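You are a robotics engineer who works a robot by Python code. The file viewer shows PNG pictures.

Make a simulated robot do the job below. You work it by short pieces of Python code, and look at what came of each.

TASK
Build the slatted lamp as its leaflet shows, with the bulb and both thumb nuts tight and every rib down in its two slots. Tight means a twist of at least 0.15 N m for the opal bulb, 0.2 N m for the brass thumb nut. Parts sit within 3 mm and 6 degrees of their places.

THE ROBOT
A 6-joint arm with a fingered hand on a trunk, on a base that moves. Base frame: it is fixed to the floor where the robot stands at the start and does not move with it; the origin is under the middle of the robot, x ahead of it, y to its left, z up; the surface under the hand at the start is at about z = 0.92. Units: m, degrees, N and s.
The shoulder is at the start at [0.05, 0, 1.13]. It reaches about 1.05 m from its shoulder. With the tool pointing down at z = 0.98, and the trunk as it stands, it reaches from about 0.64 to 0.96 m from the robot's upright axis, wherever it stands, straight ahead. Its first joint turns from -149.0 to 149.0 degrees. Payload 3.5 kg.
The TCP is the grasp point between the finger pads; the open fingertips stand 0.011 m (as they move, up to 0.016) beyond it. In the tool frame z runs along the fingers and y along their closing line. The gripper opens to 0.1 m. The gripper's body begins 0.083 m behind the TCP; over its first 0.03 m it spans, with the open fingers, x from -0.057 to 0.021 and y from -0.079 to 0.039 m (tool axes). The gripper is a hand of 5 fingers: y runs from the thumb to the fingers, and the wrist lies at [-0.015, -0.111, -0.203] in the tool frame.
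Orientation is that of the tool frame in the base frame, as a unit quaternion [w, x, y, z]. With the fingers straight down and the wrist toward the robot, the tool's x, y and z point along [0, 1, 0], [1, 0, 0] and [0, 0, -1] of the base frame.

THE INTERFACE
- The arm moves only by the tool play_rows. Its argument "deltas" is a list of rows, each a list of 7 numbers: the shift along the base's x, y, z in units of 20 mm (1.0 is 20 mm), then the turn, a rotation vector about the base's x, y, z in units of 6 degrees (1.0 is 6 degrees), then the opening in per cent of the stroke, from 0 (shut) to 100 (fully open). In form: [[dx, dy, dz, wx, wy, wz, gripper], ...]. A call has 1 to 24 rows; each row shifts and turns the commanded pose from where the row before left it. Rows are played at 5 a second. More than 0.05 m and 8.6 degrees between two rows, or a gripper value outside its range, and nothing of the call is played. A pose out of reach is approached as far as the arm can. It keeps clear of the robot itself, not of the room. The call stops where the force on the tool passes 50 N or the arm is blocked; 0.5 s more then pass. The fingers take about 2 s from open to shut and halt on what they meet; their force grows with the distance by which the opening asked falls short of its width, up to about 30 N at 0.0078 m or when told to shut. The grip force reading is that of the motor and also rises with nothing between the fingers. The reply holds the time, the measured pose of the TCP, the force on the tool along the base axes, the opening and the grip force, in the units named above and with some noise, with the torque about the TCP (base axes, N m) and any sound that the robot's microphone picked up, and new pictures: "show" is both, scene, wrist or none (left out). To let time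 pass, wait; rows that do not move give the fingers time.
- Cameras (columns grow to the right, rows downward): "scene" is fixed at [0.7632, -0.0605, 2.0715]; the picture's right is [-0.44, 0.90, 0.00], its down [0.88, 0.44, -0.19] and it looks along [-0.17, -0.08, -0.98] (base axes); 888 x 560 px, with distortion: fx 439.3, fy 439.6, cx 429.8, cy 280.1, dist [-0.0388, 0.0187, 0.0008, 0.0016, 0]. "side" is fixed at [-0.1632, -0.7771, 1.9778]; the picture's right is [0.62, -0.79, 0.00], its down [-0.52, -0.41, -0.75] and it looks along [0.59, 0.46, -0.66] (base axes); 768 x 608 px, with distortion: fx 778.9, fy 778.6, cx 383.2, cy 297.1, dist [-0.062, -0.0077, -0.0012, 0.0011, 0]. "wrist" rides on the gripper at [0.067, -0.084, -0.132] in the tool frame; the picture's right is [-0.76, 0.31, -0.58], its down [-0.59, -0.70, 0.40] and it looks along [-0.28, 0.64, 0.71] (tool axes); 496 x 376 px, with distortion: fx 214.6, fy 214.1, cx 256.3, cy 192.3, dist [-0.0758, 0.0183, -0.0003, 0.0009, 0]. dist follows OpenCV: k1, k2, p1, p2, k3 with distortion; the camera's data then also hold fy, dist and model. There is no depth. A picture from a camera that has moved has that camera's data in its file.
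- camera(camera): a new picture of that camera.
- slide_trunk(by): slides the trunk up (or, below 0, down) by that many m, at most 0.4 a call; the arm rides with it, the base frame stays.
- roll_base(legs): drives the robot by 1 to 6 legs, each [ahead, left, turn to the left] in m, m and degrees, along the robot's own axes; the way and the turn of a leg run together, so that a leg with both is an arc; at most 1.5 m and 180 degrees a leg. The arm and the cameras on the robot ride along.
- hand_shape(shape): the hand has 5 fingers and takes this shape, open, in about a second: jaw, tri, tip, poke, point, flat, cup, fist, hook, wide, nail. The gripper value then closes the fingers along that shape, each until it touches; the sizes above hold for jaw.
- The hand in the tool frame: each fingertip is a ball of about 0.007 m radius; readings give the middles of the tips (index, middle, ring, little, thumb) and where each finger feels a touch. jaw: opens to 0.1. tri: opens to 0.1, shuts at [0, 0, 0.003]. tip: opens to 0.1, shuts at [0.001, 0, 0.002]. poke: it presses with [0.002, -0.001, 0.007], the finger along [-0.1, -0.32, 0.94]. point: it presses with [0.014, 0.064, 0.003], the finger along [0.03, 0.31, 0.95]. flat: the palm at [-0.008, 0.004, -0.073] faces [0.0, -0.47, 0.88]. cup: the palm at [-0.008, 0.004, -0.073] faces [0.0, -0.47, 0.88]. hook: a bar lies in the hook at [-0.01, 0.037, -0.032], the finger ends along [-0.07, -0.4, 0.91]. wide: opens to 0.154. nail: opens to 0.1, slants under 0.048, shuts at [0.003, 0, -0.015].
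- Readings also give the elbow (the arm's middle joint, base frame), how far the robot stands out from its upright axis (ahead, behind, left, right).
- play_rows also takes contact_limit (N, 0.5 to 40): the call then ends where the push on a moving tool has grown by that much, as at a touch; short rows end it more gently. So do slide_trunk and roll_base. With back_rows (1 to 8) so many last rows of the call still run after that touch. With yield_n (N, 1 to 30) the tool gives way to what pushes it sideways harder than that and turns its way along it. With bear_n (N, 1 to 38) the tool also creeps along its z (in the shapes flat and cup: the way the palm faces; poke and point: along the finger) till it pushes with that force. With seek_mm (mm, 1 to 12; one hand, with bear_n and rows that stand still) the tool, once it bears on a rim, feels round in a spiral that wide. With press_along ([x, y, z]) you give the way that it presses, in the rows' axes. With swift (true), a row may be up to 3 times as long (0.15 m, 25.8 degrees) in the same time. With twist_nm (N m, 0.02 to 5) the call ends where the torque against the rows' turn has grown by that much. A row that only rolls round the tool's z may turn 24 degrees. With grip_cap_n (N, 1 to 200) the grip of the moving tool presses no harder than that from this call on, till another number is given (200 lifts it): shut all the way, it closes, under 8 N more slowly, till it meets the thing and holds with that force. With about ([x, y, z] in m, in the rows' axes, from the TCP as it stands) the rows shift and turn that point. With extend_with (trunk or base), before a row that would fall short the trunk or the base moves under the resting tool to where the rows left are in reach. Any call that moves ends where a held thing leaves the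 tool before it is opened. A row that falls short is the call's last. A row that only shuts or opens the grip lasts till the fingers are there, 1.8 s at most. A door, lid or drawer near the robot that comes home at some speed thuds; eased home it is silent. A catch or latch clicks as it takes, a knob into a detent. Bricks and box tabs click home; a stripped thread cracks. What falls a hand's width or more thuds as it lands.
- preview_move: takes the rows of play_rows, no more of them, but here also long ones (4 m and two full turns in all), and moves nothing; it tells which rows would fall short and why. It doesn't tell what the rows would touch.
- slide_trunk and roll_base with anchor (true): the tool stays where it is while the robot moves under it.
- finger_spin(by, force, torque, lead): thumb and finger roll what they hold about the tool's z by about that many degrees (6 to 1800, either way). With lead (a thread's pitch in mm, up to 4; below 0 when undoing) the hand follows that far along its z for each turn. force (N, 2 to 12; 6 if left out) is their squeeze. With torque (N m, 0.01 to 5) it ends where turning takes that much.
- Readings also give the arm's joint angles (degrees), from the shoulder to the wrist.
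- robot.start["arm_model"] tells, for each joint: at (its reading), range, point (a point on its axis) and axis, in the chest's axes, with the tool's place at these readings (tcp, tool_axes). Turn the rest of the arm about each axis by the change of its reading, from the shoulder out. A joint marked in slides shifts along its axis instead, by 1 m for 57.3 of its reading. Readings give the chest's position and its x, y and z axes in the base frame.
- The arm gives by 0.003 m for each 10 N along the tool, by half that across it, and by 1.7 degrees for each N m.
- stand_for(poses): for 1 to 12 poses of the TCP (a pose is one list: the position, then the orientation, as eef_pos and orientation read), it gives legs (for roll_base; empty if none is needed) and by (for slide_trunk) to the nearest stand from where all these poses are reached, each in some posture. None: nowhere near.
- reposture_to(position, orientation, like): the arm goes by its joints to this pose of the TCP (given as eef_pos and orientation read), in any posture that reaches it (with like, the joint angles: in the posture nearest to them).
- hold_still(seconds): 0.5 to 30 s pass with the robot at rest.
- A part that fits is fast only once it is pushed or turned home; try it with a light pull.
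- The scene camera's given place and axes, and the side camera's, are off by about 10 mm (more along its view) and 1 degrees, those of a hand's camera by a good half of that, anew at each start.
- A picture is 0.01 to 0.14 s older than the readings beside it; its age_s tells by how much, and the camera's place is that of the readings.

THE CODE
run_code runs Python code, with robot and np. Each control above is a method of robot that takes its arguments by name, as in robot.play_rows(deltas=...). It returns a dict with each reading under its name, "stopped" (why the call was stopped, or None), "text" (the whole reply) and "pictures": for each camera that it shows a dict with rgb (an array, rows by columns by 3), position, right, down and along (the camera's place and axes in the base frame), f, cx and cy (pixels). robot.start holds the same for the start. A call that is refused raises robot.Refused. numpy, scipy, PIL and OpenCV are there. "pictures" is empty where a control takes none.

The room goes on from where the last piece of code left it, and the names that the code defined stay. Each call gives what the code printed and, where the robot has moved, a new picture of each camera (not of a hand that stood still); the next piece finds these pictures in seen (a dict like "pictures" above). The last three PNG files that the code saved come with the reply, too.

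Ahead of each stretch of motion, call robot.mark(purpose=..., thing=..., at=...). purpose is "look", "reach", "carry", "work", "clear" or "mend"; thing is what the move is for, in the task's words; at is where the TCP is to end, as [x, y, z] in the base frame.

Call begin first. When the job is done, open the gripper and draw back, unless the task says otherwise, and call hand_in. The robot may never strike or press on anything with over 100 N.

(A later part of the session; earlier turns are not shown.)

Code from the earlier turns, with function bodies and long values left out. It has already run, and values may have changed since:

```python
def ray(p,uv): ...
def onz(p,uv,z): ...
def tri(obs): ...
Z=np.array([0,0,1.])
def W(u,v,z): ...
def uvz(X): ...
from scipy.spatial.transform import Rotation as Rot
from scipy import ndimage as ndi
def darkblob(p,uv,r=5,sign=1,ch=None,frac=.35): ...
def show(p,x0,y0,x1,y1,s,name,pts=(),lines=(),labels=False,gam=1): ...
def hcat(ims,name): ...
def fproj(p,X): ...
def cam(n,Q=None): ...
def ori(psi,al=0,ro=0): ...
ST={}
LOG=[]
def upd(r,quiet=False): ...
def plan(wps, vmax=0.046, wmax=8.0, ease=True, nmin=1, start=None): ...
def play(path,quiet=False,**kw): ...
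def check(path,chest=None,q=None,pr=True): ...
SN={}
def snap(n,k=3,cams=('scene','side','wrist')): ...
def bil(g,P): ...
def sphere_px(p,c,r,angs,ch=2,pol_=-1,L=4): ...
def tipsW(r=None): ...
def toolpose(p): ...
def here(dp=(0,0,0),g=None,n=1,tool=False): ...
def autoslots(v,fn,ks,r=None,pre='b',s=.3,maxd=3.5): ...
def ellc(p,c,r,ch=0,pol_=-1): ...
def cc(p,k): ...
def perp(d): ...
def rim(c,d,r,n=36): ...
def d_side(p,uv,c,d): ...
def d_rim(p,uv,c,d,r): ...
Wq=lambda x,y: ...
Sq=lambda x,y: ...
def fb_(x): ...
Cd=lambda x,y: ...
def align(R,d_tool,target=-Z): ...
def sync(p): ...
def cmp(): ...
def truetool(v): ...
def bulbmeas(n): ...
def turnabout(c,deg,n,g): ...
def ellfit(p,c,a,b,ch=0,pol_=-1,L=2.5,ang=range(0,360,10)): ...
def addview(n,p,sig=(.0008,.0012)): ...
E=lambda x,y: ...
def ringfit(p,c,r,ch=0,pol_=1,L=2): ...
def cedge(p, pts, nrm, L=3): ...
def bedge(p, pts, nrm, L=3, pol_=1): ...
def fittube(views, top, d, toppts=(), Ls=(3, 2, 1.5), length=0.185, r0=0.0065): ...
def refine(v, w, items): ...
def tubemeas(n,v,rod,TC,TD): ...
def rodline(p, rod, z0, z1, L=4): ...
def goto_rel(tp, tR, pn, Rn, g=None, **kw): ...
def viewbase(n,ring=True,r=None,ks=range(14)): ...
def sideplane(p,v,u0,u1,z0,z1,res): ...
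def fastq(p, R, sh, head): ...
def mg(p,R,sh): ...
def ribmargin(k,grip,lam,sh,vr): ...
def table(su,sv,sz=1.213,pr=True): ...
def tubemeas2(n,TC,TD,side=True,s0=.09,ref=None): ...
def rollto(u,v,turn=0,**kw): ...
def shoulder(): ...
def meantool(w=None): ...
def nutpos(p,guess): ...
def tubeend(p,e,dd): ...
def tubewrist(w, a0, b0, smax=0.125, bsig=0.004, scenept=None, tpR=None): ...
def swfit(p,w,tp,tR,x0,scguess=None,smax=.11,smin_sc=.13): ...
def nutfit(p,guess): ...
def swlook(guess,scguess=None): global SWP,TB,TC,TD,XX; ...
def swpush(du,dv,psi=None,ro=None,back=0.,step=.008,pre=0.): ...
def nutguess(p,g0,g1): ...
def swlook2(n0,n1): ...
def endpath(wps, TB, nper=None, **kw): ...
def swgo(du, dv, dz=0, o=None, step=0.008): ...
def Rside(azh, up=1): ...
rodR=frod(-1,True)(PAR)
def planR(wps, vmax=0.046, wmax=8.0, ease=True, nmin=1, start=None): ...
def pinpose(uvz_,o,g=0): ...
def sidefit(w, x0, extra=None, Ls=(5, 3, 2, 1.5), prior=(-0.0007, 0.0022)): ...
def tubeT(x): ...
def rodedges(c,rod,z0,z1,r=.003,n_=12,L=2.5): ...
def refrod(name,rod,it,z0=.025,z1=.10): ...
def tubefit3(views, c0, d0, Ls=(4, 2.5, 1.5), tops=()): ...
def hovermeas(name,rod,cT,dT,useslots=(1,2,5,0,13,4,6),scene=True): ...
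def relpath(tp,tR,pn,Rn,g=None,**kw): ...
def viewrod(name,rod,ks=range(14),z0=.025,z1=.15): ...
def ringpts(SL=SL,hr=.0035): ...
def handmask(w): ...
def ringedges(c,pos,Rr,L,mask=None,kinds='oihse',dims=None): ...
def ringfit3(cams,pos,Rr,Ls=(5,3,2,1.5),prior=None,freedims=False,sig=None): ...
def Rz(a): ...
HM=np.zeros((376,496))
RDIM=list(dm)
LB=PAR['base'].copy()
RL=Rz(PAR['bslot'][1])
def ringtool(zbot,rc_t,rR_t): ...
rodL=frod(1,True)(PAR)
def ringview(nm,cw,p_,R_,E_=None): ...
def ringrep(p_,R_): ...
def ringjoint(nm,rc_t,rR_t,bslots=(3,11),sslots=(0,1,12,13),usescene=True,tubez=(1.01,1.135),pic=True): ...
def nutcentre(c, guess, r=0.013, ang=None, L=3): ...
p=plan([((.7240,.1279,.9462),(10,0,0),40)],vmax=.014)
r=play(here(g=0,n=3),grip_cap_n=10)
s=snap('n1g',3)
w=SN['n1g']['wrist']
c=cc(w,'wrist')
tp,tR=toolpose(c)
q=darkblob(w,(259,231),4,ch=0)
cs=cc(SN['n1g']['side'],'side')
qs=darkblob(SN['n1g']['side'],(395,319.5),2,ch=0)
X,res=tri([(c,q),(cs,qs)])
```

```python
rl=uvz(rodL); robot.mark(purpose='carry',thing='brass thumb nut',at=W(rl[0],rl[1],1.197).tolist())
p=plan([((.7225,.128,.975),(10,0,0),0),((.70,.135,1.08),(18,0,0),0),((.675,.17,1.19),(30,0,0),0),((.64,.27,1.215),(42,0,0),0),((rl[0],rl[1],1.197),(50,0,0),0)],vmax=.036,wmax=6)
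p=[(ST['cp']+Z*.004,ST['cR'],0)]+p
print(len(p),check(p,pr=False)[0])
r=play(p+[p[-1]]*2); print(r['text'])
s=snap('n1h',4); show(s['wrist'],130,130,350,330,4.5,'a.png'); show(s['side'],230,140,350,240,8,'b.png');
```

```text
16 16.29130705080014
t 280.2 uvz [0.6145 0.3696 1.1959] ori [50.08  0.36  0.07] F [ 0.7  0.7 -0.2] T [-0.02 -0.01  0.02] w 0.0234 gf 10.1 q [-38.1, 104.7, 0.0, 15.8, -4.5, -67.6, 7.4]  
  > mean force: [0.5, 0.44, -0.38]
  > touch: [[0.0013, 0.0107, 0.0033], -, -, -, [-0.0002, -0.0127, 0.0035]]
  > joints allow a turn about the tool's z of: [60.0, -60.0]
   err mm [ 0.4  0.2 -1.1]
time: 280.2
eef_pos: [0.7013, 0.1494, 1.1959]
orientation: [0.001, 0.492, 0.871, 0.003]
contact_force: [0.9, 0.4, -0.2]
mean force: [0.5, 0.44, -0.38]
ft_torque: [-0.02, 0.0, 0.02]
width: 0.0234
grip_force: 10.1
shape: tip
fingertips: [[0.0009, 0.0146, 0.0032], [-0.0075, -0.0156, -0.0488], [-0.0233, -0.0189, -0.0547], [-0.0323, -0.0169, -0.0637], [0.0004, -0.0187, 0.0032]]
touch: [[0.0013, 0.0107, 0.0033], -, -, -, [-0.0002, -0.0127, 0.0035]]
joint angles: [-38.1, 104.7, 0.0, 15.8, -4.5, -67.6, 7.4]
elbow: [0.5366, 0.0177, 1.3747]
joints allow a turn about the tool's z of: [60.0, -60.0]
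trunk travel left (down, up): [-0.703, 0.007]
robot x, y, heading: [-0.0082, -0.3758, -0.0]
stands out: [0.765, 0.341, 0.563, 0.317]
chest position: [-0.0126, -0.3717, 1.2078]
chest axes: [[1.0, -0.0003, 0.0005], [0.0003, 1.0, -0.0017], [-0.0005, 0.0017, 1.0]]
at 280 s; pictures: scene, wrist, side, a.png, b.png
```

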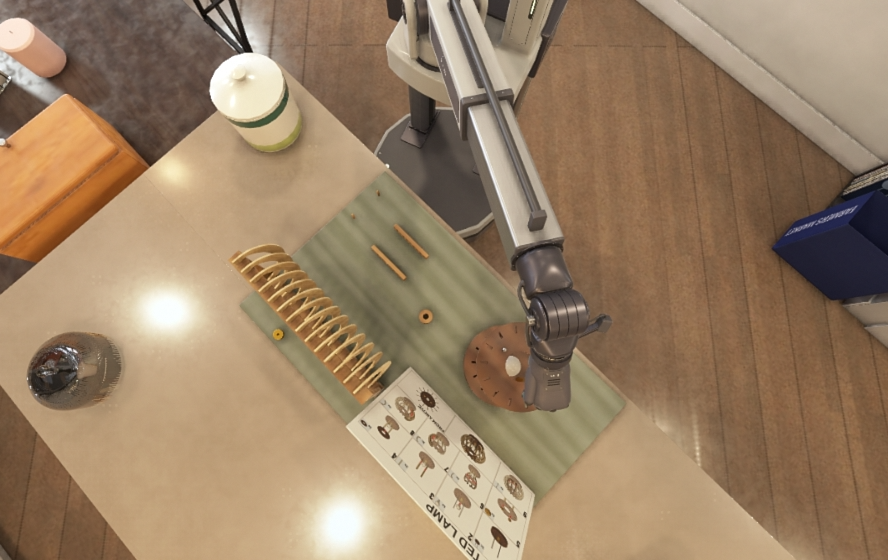

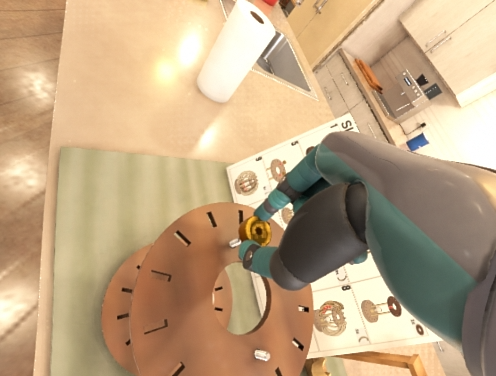

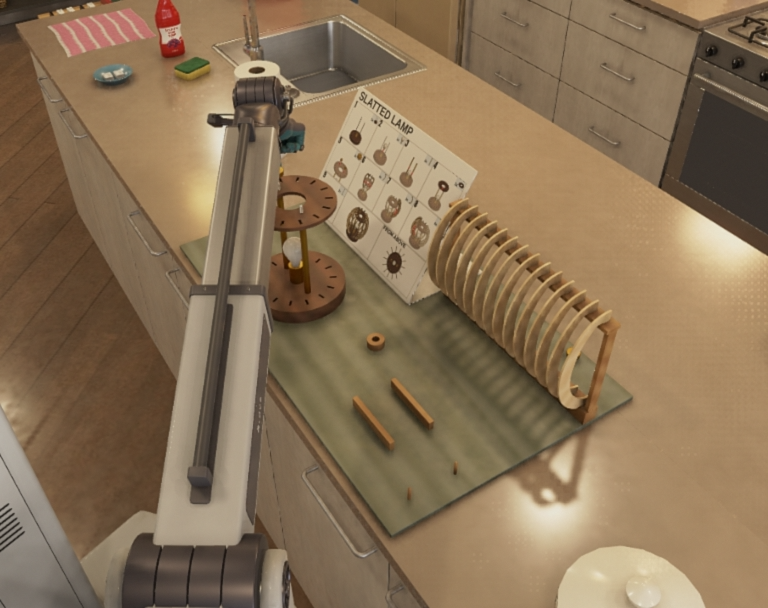

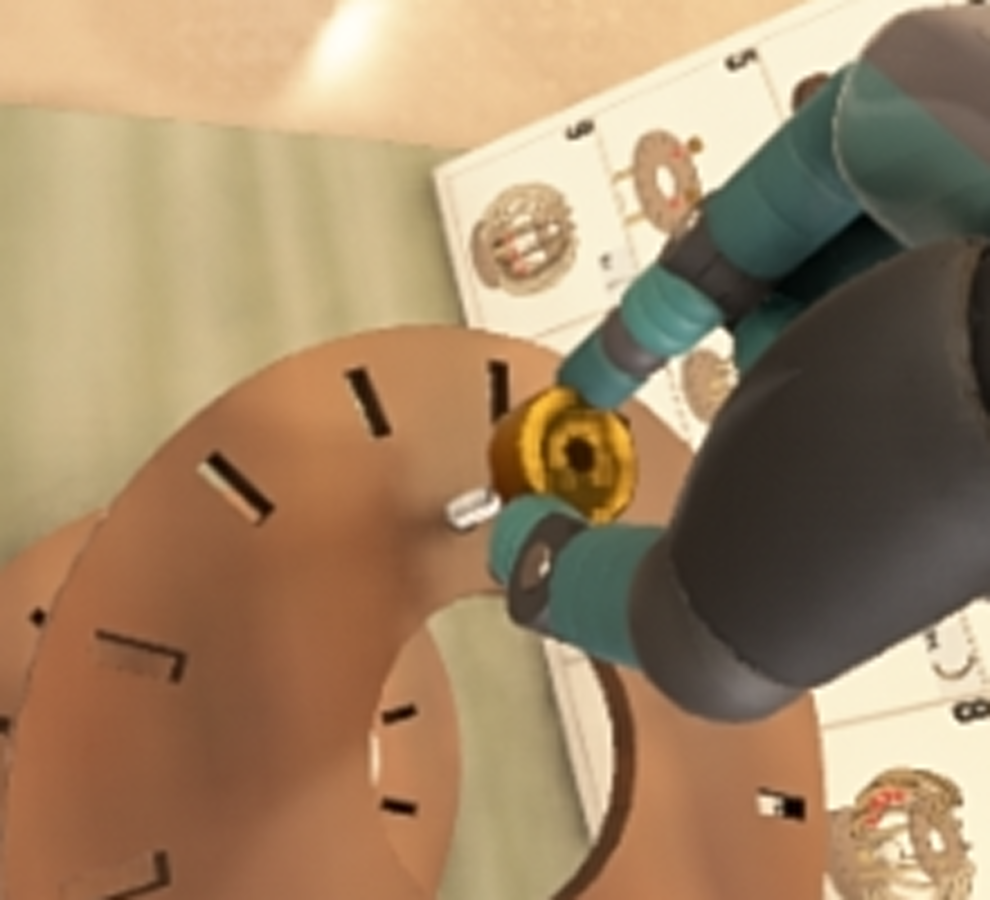

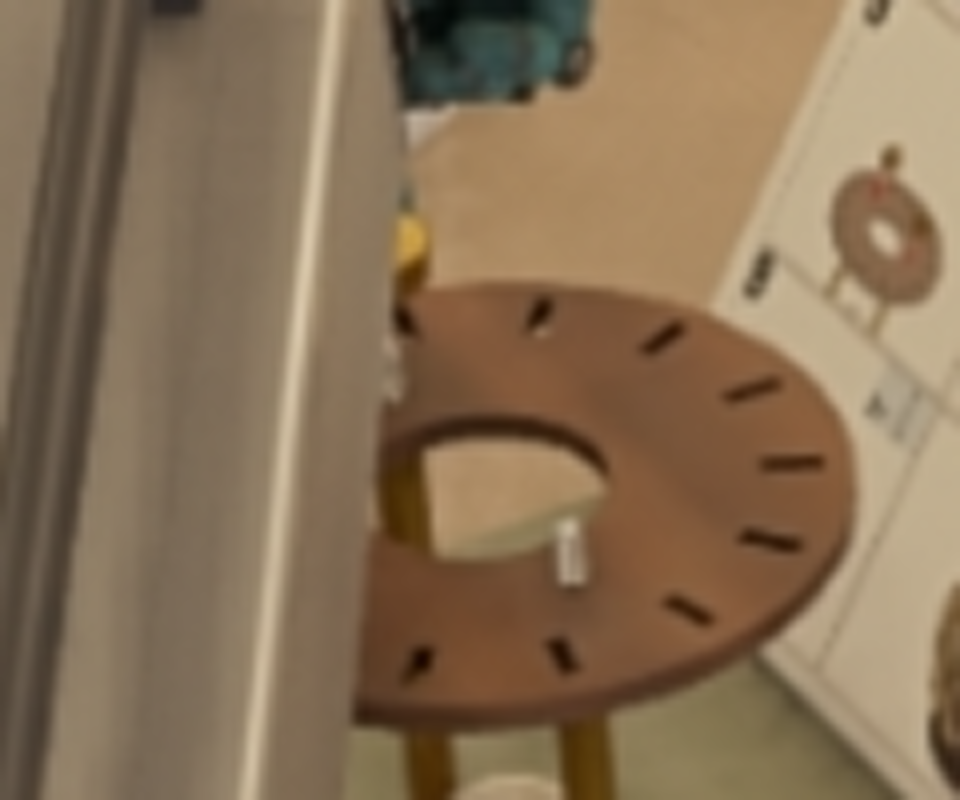

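```python
print(RL, type(HM))
s=SN['n1h']; w=s['wrist']; addview('n1h',w,sig=(.001,.002)); c0=cam('n1h')
P0=ringpts(RDIM[:3],RDIM[3])[0]
RP=np.r_[LB[:2],1.1547]; 
print(RL)
a=show(w,225,205,285,260,16,None); b=show(SN['n1g']['wrist'],225,205,285,260,16,None); hcat([a,b],'a.png')
```

```text
[[ 0.9427  0.3337  0.    ]
 [-0.3337  0.9427  0.    ]
 [ 0.      0.      1.    ]] <class 'numpy.ndarray'>
[[ 0.9427  0.3337  0.    ]
 [-0.3337  0.9427  0.    ]
 [ 0.      0.      1.    ]]
at 280 s; pictures: a.png
```

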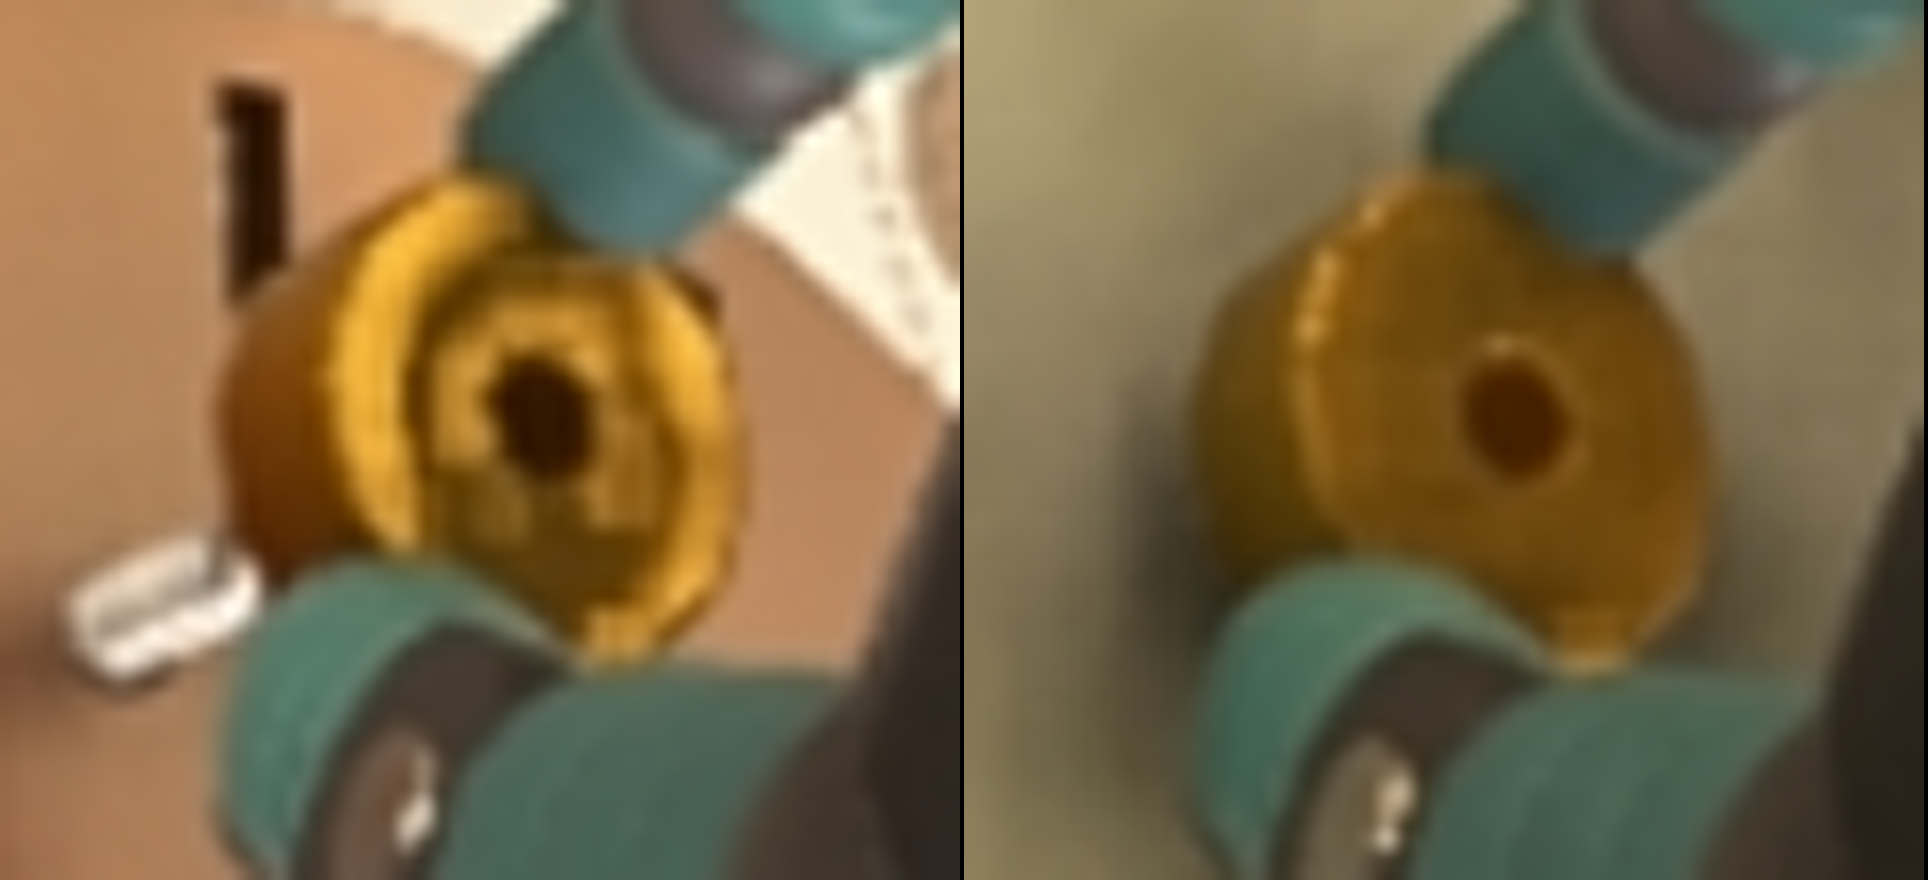

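```python
def handmask(w,dil=3):
    g=w['rgb'].astype(float); m=((g[...,1]>g[...,0]*1.05)&(g[...,2]>g[...,0]*.98))|(np.abs(g[...,0]-g[...,2])<25)&(g.max(2)<120)
    return ndi.binary_dilation(m,iterations=dil).astype(float)
def nutmask(w,c=(257,231),r=22):
    yy,xx=np.mgrid[:376,:496]; return ((xx-c[0])**2+(yy-c[1])**2<r*r).astype(float)
def ringrel(nm,mask,kinds='oise',pic='a.png'):
    w=SN[nm]['wrist']; c=cc(w,'wrist'); p_,R_,E,_=ringfit3([(c,mask,kinds,5)],RP,RL,Ls=(4,2.5,1.5),prior=lambda p,R:np.r_[(p-RP)/.003,Rot.from_matrix(R@RL.T).as_rotvec()/.003])
    print('ring seen off',(uvz(p_-RP)*1e3).round(2),np.degrees(uvz(Rot.from_matrix(R_@RL.T).as_rotvec())).round(2))
    if pic: show(w,90,180,340,376,5,pic,pts=E[0])
    return c,p_,R_
M=np.maximum(HM,nutmask(w)); c,p_,R_=ringrel('n1h',M)
# nut top in the (mount-corrected) camera frame, from the pick-up
wg=SN['n1g']['wrist']; cg=cc(wg,'wrist'); qg=darkblob(wg,(259,231),4,ch=0); Ng=onz(cg,qg,.9466)
Rc=lambda c:np.array([c['right'],c['down'],c['along']]); Nc=Rc(cg)@(Ng-cg['position']); print(Nc,np.linalg.norm(Nc))
qn=darkblob(w,(259,231),3,ch=0); print(qg,qn); N=c['position']+ray(c,qn)/np.linalg.norm(ray(c,qn))*np.linalg.norm(Nc); print('nut top',uvz(N))
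rod=p_+R_@RL.T@(rodL-RP); print('rod tip seen',uvz(rod),'nut-rod',(uvz(N-rod)*1e3).round(2))
rod2=p_+R_@RL.T@(rodR-RP)
an=np.linspace(0,2*np.pi,25); circ=lambda X,r:fproj(c,X+r*np.c_[np.cos(an),np.sin(an),0*an])
a=show(w,220,205,285,260,14,None,lines=[circ(rod,.003),circ(rod-Z*.0145,.003),circ(N,.013),circ(N,.003),circ(N-Z*.011,.013)]); b=show(w,235,330,290,376,14,None,lines=[circ(rod2,.003),circ(rod2-Z*.0145,.003)]); hcat([a,b],'b.png')
```

```text
ring fit rms 1.49 [67] bias [0.22] 
ring seen off [ 0.28 -0.52 -0.07] [0.27 0.14 0.03]
[0.002  0.0304 0.1681] 0.1708482331649797
[258.8071 230.8832] [258.3597 230.9866]
nut top [0.6143 0.3697 1.196 ]
rod tip seen [0.6144 0.3688 1.1693] nut-rod [-0.12  0.89 26.69]
at 280 s; pictures: a.png, b.png
```

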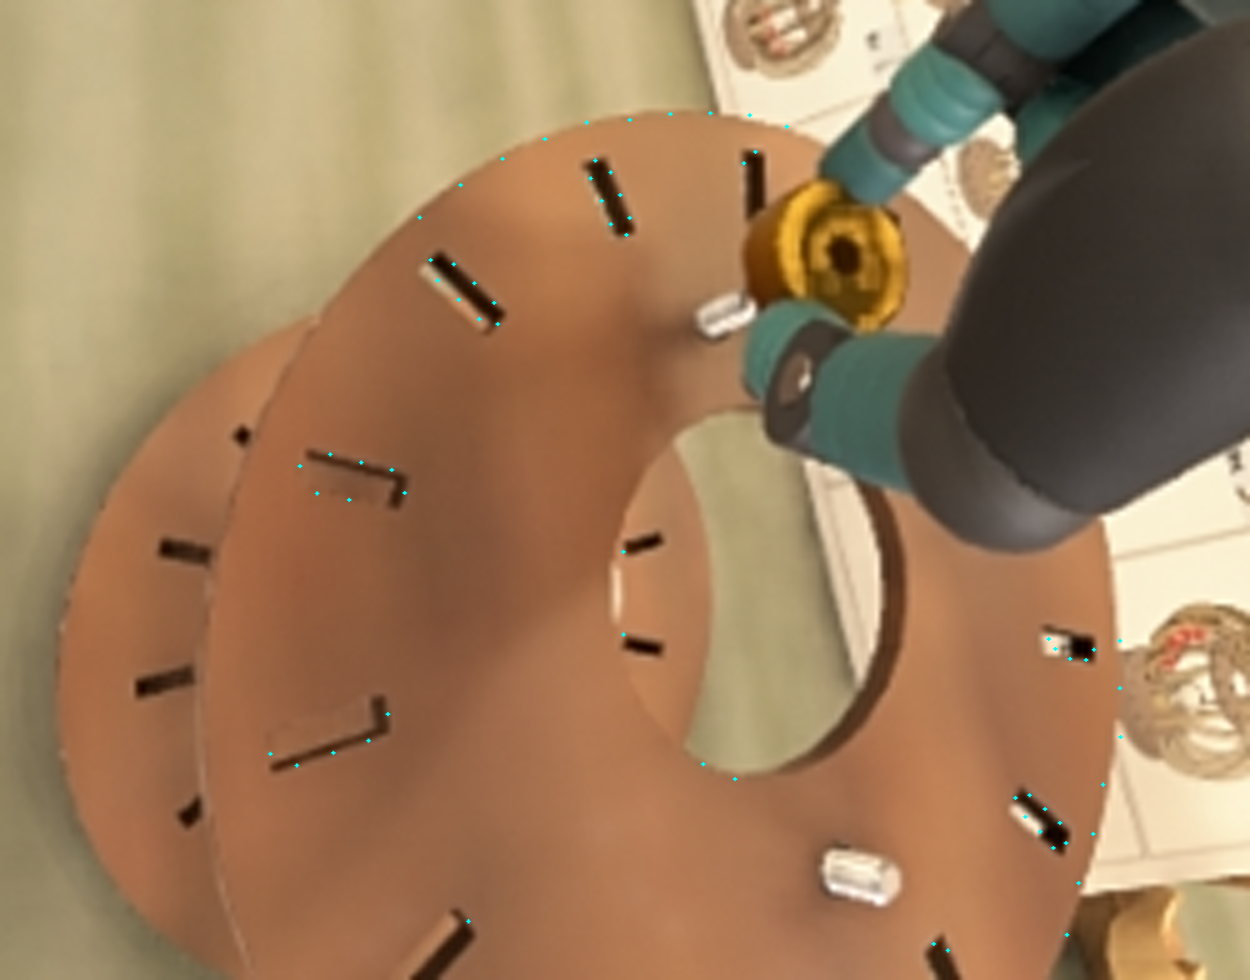

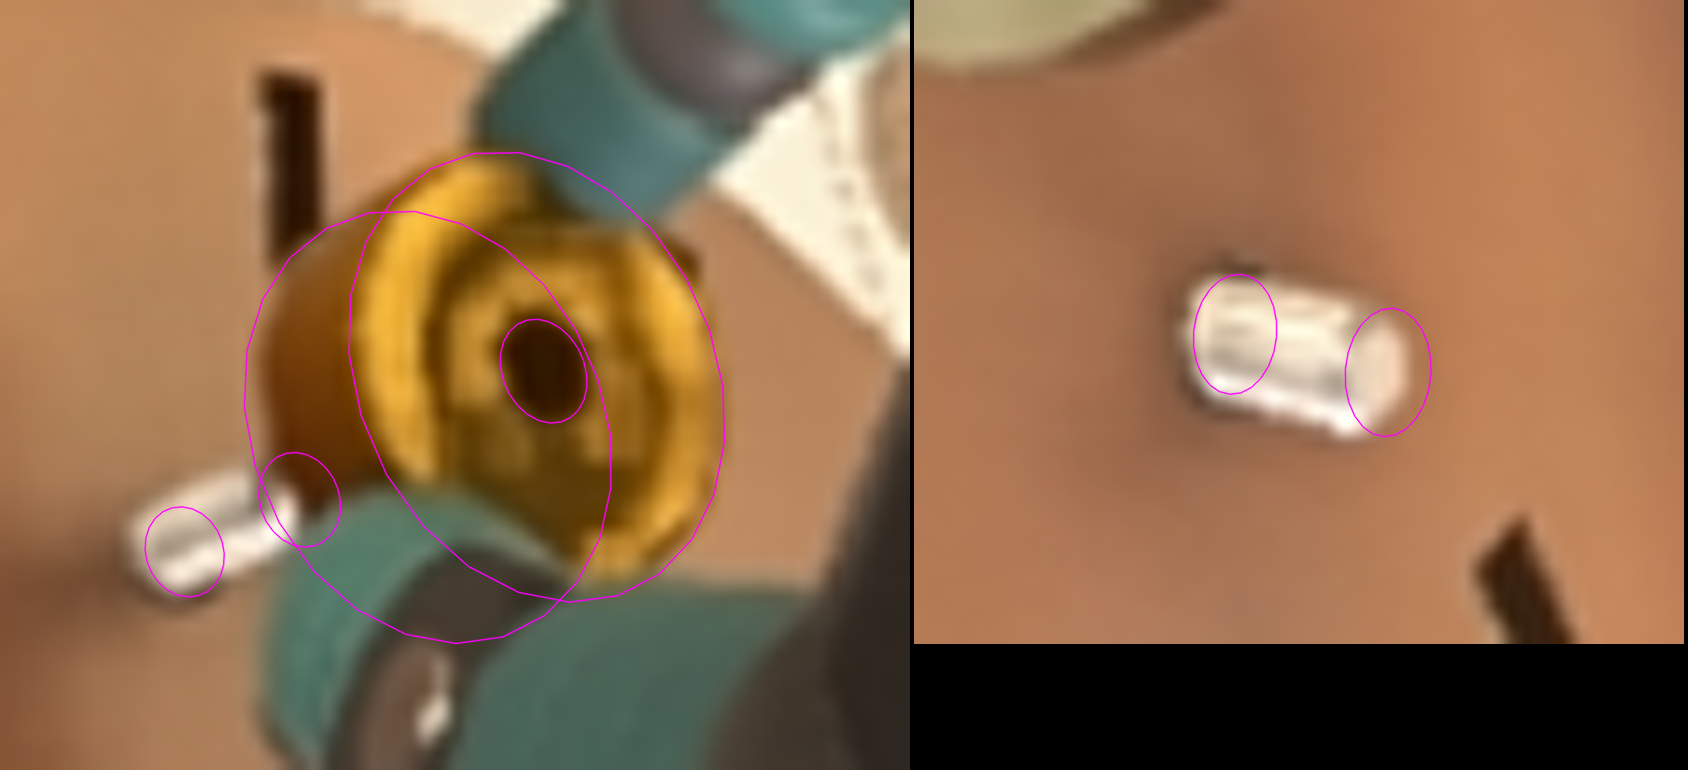

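```python
robot.mark(purpose='carry',thing='brass thumb nut',at=W(rl[0],rl[1],1.182).tolist())
c0_=ST['cp'].copy(); R0=ST['cR']
p=[(c0_+W(-.0004,-.0006,-.005),R0,0)]+[(c0_+W(-.0004,-.0006,-.005-.002*i),R0,0) for i in range(1,8)]
r=play(p,contact_limit=2.5); print(r['text'])
s=snap('n1d',4); w=s['wrist']; show(w,220,205,285,260,14,'a.png');
```

```text
t 282.2 uvz [0.614  0.3692 1.1824] ori [50.08  0.36  0.07] F [ 1.4 -0.5 -0.4] T [-0.03 -0.01  0.03] w 0.0235 gf 10.5 q [-38.1, 103.6, 0.0, 15.5, -4.5, -66.5, 7.5] STOP: stopped in row 8: the force on the tool changed by as much as was asked; the commanded pose now lies on the row's line, as far along as the tool got
  > touch: [[0.0021, 0.0112, 0.0031], -, -, -, [0.0005, -0.0124, 0.003]]
  > joints allow a turn about the tool's z of: [60.0, -60.0]
  > stopped in row 8: the force on the tool changed by as much as was asked; the commanded pose now lies on the row's line, as far along as the tool got
   err mm [0.4 0.4 4.4]
time: 282.2
eef_pos: [0.7008, 0.1492, 1.1824]
orientation: [0.001, 0.492, 0.871, 0.003]
contact_force: [1.2, -0.9, -0.4]
ft_torque: [-0.03, 0.0, 0.03]
width: 0.0235
grip_force: 10.5
shape: tip
fingertips: [[0.0009, 0.0146, 0.0032], [-0.0075, -0.0156, -0.0488], [-0.0233, -0.0189, -0.0547], [-0.0323, -0.0169, -0.0637], [0.002, -0.0189, 0.0019]]
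touch: [[0.0021, 0.0112, 0.0031], -, -, -, [0.0005, -0.0124, 0.003]]
joint angles: [-38.1, 103.6, 0.0, 15.5, -4.5, -66.5, 7.5]
elbow: [0.5368, 0.0125, 1.3609]
joints allow a turn about the tool's z of: [60.0, -60.0]
trunk travel left (down, up): [-0.703, 0.007]
robot x, y, heading: [-0.0082, -0.3758, -0.0]
stands out: [0.764, 0.341, 0.562, 0.317]
chest position: [-0.0118, -0.3729, 1.2071]
chest axes: [[1.0, -0.0003, 0.0005], [0.0003, 1.0, -0.0017], [-0.0005, 0.0017, 1.0]]
stopped in row 8: the force on the tool changed by as much as was asked; the commanded pose now lies on the row's line, as far along as the tool got
at 282 s; pictures: scene, wrist, side, a.png
```

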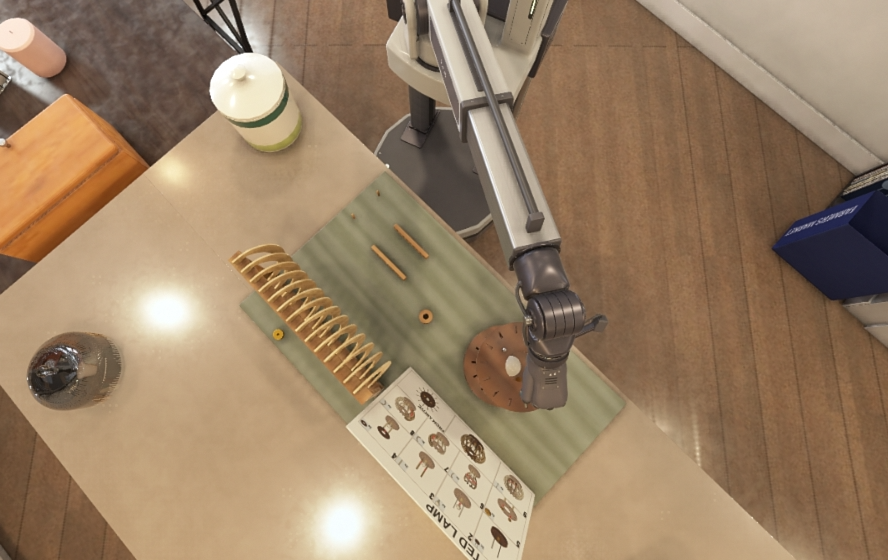

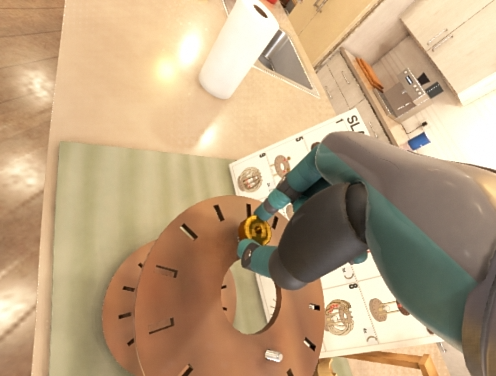

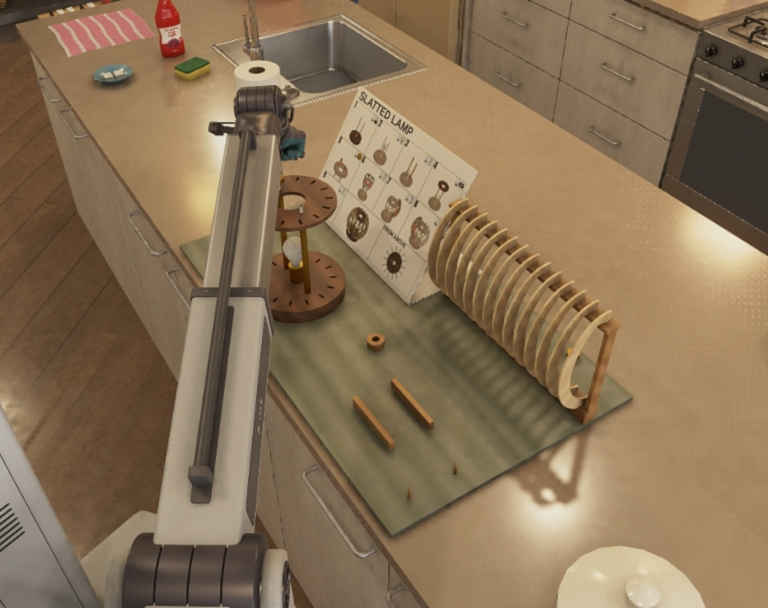

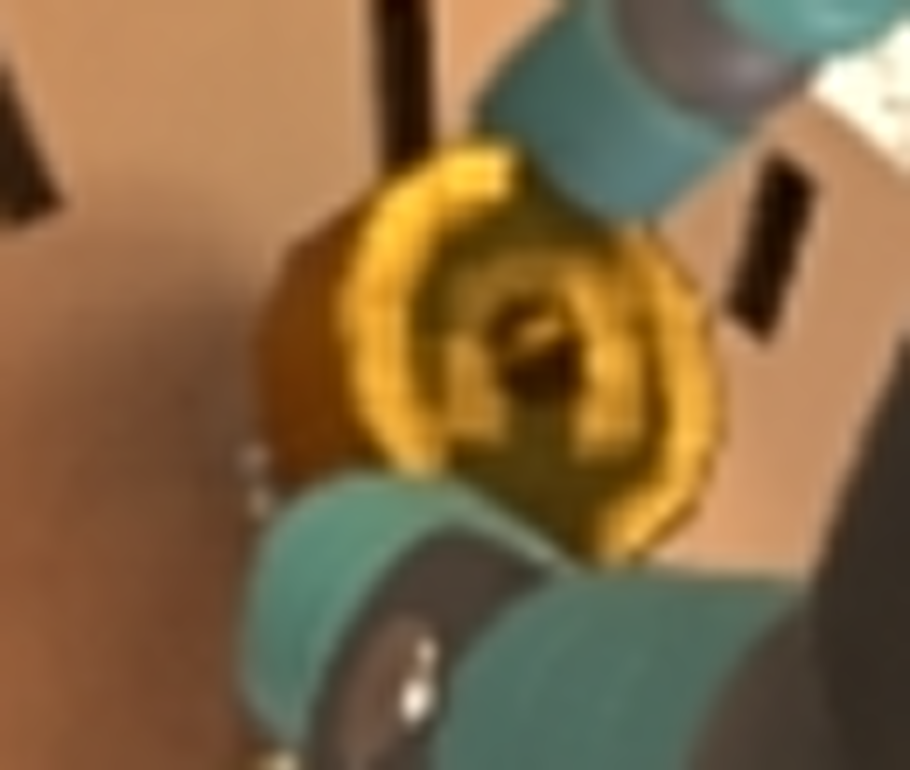

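```python
robot.mark(purpose='work',thing='brass thumb nut',at=W(rl[0],rl[1],1.18).tolist())
r=play(here(n=5),bear_n=3); print(r['text'])
s=snap('n1e',4); w=s['wrist']; show(w,220,205,285,260,14,'a.png'); print(darkblob(w,(259,231),3,ch=0))
```

```text
t 283.7 uvz [0.6148 0.3695 1.1773] ori [50.08  0.36  0.07] F [ 0.2  0.4 -0.2] T [0.   0.02 0.01] w 0.0236 gf 10.2 q [-38.1, 103.2, 0.0, 15.5, -4.5, -66.1, 7.5]  
  > mean force: [0.48, 0.03, -0.13]
  > touch: [[0.0006, 0.0107, 0.0028], -, -, -, [0.0006, -0.0126, 0.0027]]
  > joints allow a turn about the tool's z of: [60.0, -60.0]
   err mm [ 0.8  0.3 -5.1]
time: 283.7
eef_pos: [0.7016, 0.1492, 1.1773]
orientation: [0.001, 0.492, 0.871, 0.003]
contact_force: [0.3, 0.3, -0.2]
mean force: [0.48, 0.03, -0.13]
ft_torque: [0.01, 0.02, 0.01]
width: 0.0236
grip_force: 10.2
shape: tip
fingertips: [[0.0009, 0.0146, 0.0032], [-0.0075, -0.0156, -0.0488], [-0.0233, -0.0189, -0.0547], [-0.0323, -0.0169, -0.0637], [0.0013, -0.0193, 0.0032]]
touch: [[0.0006, 0.0107, 0.0028], -, -, -, [0.0006, -0.0126, 0.0027]]
joint angles: [-38.1, 103.2, 0.0, 15.5, -4.5, -66.1, 7.5]
elbow: [0.5388, 0.0152, 1.3576]
joints allow a turn about the tool's z of: [60.0, -60.0]
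trunk travel left (down, up): [-0.703, 0.007]
robot x, y, heading: [-0.0082, -0.3758, -0.0]
stands out: [0.764, 0.341, 0.562, 0.317]
chest position: [-0.0119, -0.3729, 1.2071]
chest axes: [[1.0, -0.0003, 0.0005], [0.0003, 1.0, -0.0017], [-0.0005, 0.0017, 1.0]]
[258.3347 230.8596]
at 284 s; pictures: scene, wrist, side, a.png
```

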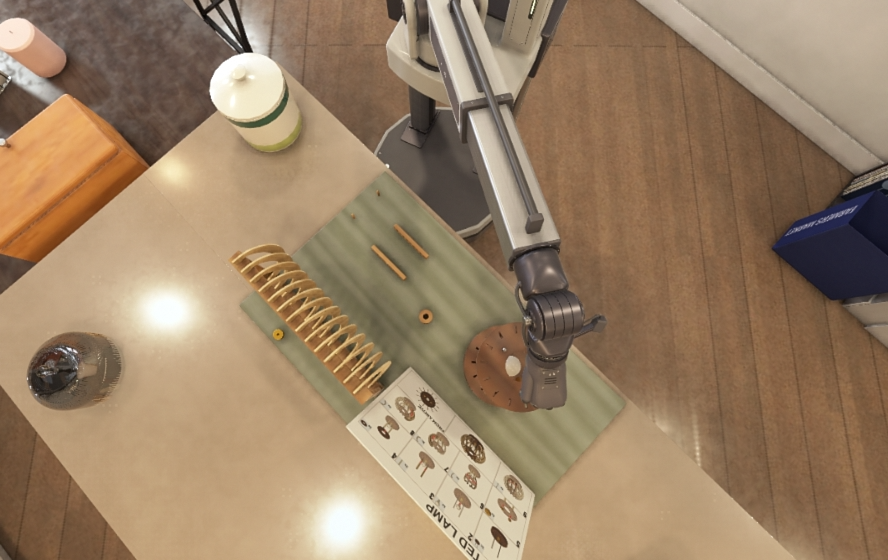

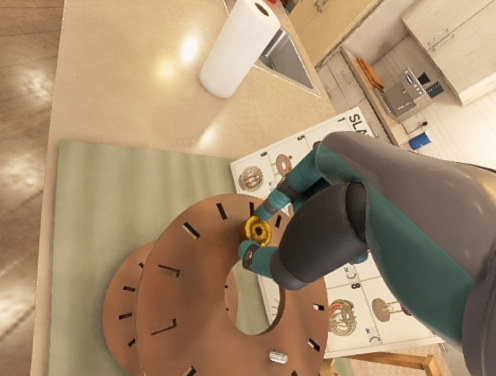

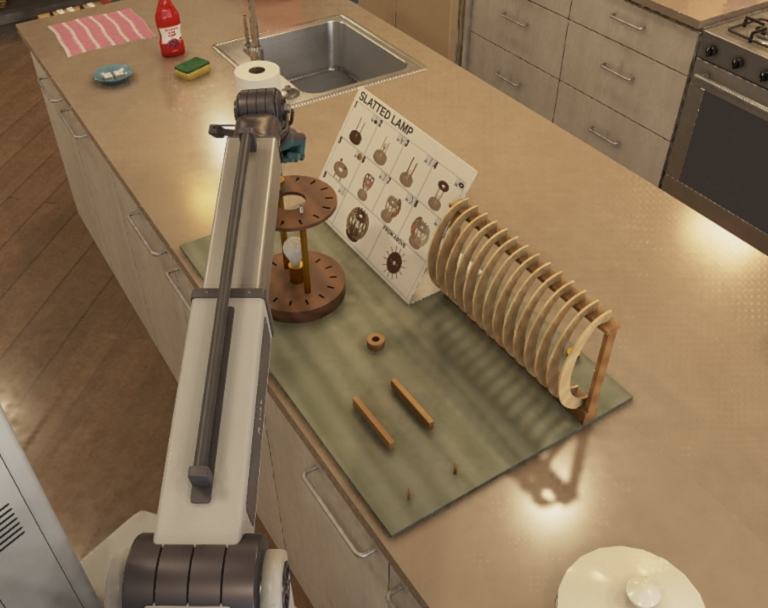

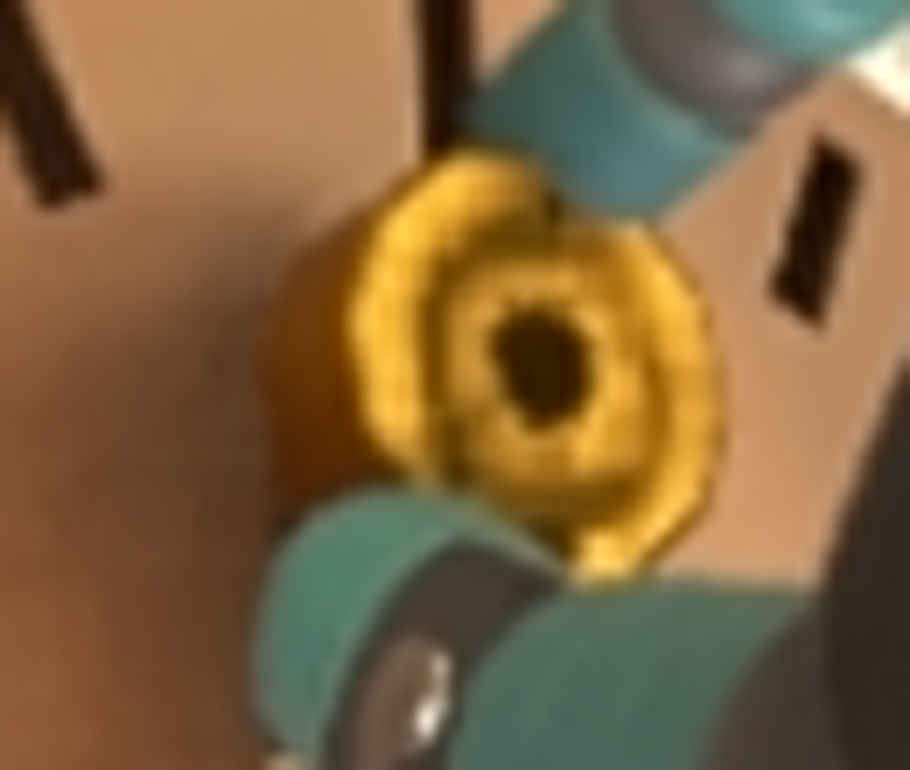

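```python
r=play(here(n=7),bear_n=3); print(r['text'])
s=snap('n1f',4); w=s['wrist']; show(w,220,205,285,260,14,'a.png'); print(darkblob(w,(259,231),3,ch=0))
```

```text
t 285.2 uvz [0.6138 0.3694 1.1729] ori [50.02  0.4   0.23] F [2.3 1.6 2.5] T [-0.   -0.02 -0.02] w 0.0229 gf 9.7 q [-38.1, 102.9, 0.0, 15.4, -4.5, -65.8, 7.6]  
  > mean force: [1.27, -0.03, 0.63]
  > touch: [[0.0009, 0.0108, 0.0039], -, -, -, [0.0011, -0.0126, 0.0036]]
  > joints allow a turn about the tool's z of: [60.0, -60.0]
   err mm [-1.  -0.1 -4.4]
time: 285.2
eef_pos: [0.7006, 0.1494, 1.1729]
orientation: [0.0, 0.492, 0.87, 0.004]
contact_force: [2.7, 0.8, 2.5]
mean force: [1.27, -0.03, 0.63]
ft_torque: [-0.01, -0.02, -0.02]
width: 0.0229
grip_force: 9.7
shape: tip
fingertips: [[0.0007, 0.0155, 0.0028], [-0.0075, -0.0156, -0.0488], [-0.0233, -0.0189, -0.0547], [-0.0323, -0.0169, -0.0637], [0.0008, -0.0182, 0.0032]]
touch: [[0.0009, 0.0108, 0.0039], -, -, -, [0.0011, -0.0126, 0.0036]]
joint angles: [-38.1, 102.9, 0.0, 15.4, -4.5, -65.8, 7.6]
elbow: [0.5367, 0.018, 1.3529]
joints allow a turn about the tool's z of: [60.0, -60.0]
trunk travel left (down, up): [-0.703, 0.007]
robot x, y, heading: [-0.0082, -0.3758, -0.0]
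stands out: [0.764, 0.341, 0.562, 0.317]
chest position: [-0.012, -0.373, 1.2071]
chest axes: [[1.0, -0.0002, 0.0007], [0.0002, 1.0, -0.0016], [-0.0007, 0.0016, 1.0]]
[258.9387 229.9757]
at 285 s; pictures: scene, wrist, side, a.png
```

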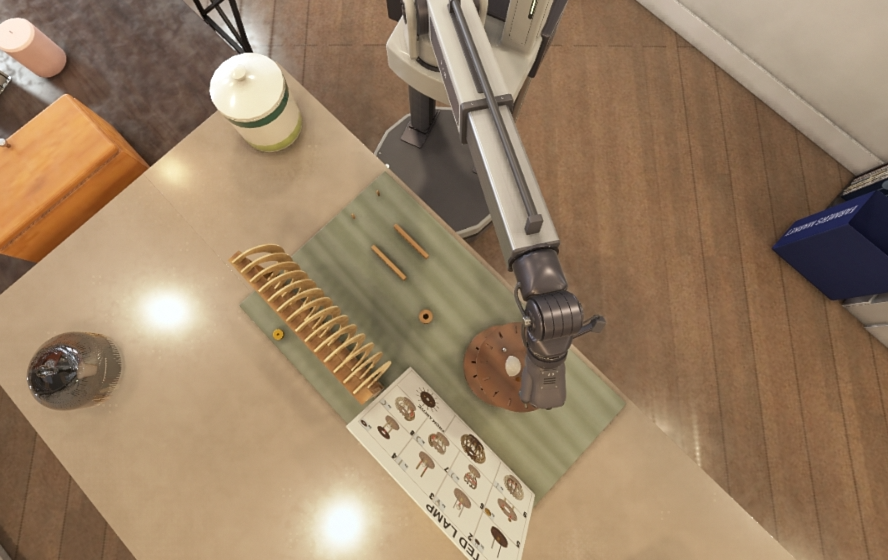

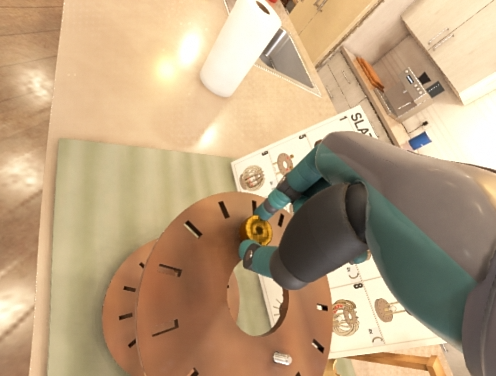

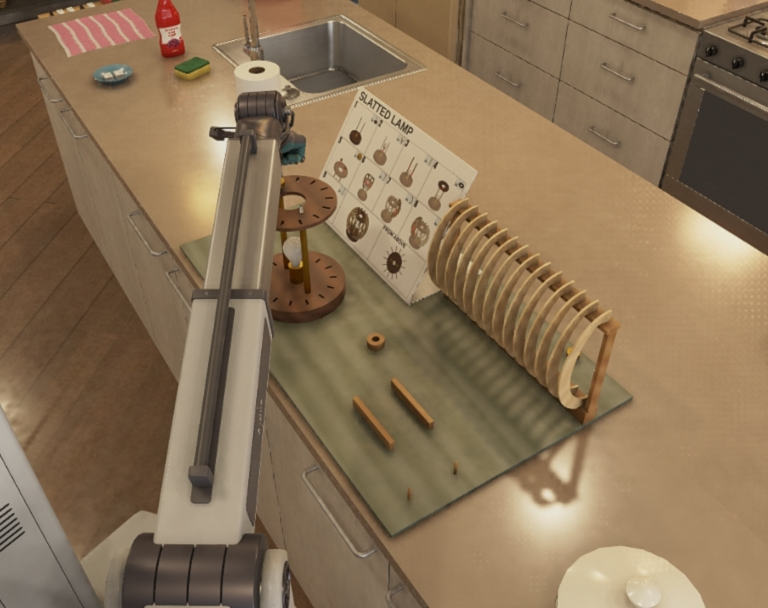

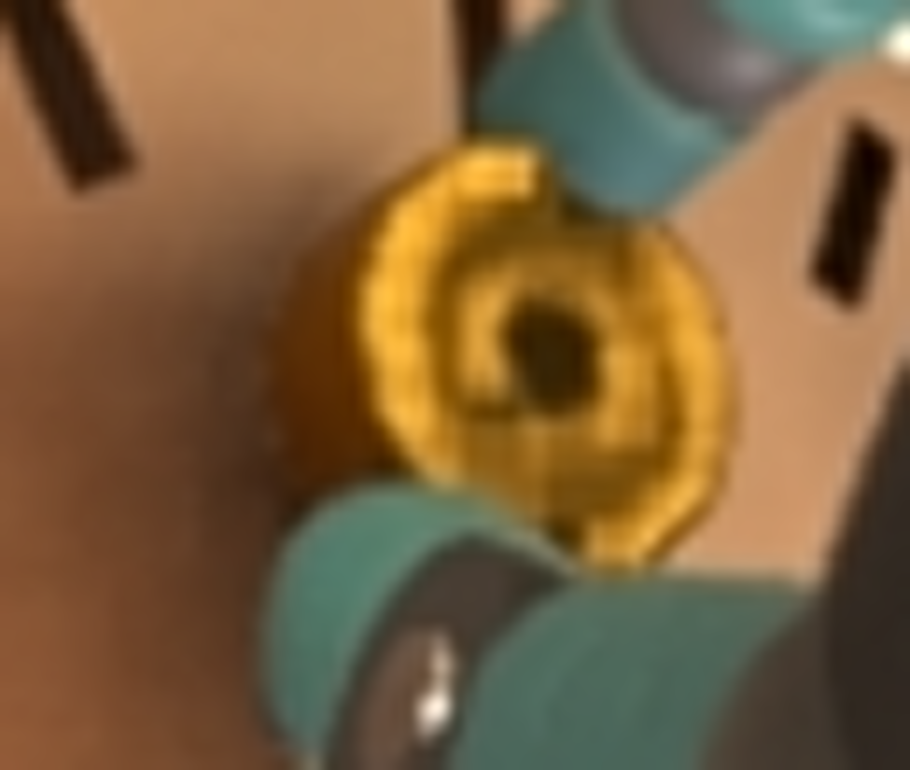

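```python
r=upd(robot.finger_spin(by=360,force=6,lead=1.5)); ST['cp']=ST['p'].copy(); print(r['text'])
def nutz(nm,pic='a.png'):
    s=snap(nm,4); w=s['wrist']; M=np.maximum(HM,nutmask(w,r=28)); c=cc(w,'wrist'); show(w,220,205,285,260,14,pic); return s,c
s,c=nutz('n1i'); 
for nm in('n1f','n1i'):
    w=SN[nm]['wrist']; c=cc(w,'wrist'); q=darkblob(w,(258,231),3,ch=0); v=ray(c,q); t=np.linalg.lstsq(v[:2,None],(rodL-c['position'])[:2],rcond=None)[0][0]; print(nm,q,uvz(c['position']+v*t))
```

```text
t 305.8 uvz [0.6143 0.3697 1.1698] ori [50.02  0.26  0.01] F [-0.5 -0.3  0.9] T [-0.02 -0.02  0.  ] w 0.022 gf 0.1 q [-38.1, 102.7, 0.0, 15.4, -4.6, -65.6, 7.6]  
  > fingers rolled: 362.0
  > strokes: 10
time: 305.8
eef_pos: [0.7012, 0.1496, 1.1698]
orientation: [0.001, 0.492, 0.87, 0.002]
contact_force: [-0.6, -0.1, 0.9]
ft_torque: [-0.02, -0.01, 0.0]
width: 0.022
grip_force: 0.1
shape: tip
fingertips: [[0.009, 0.0189, 0.0042], [-0.007, -0.0128, -0.0376], [-0.0233, -0.0179, -0.045], [-0.0329, -0.0169, -0.0548], [-0.0079, -0.0202, 0.0026]]
joint angles: [-38.1, 102.7, 0.0, 15.4, -4.6, -65.6, 7.6]
elbow: [0.5363, 0.0149, 1.3509]
trunk travel left (down, up): [-0.703, 0.007]
robot x, y, heading: [-0.0082, -0.3758, -0.0]
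stands out: [0.764, 0.341, 0.563, 0.317]
chest position: [-0.0119, -0.373, 1.2071]
chest axes: [[1.0, -0.0003, 0.0006], [0.0003, 1.0, -0.0017], [-0.0006, 0.0017, 1.0]]
fingers rolled: 362.0
strokes: 10
n1f [258.9387 229.9757] [0.6138 0.371  1.1739]
n1i [260.026  230.2009] [0.6142 0.3689 1.1716]
at 306 s; pictures: scene, wrist, side, a.png
```

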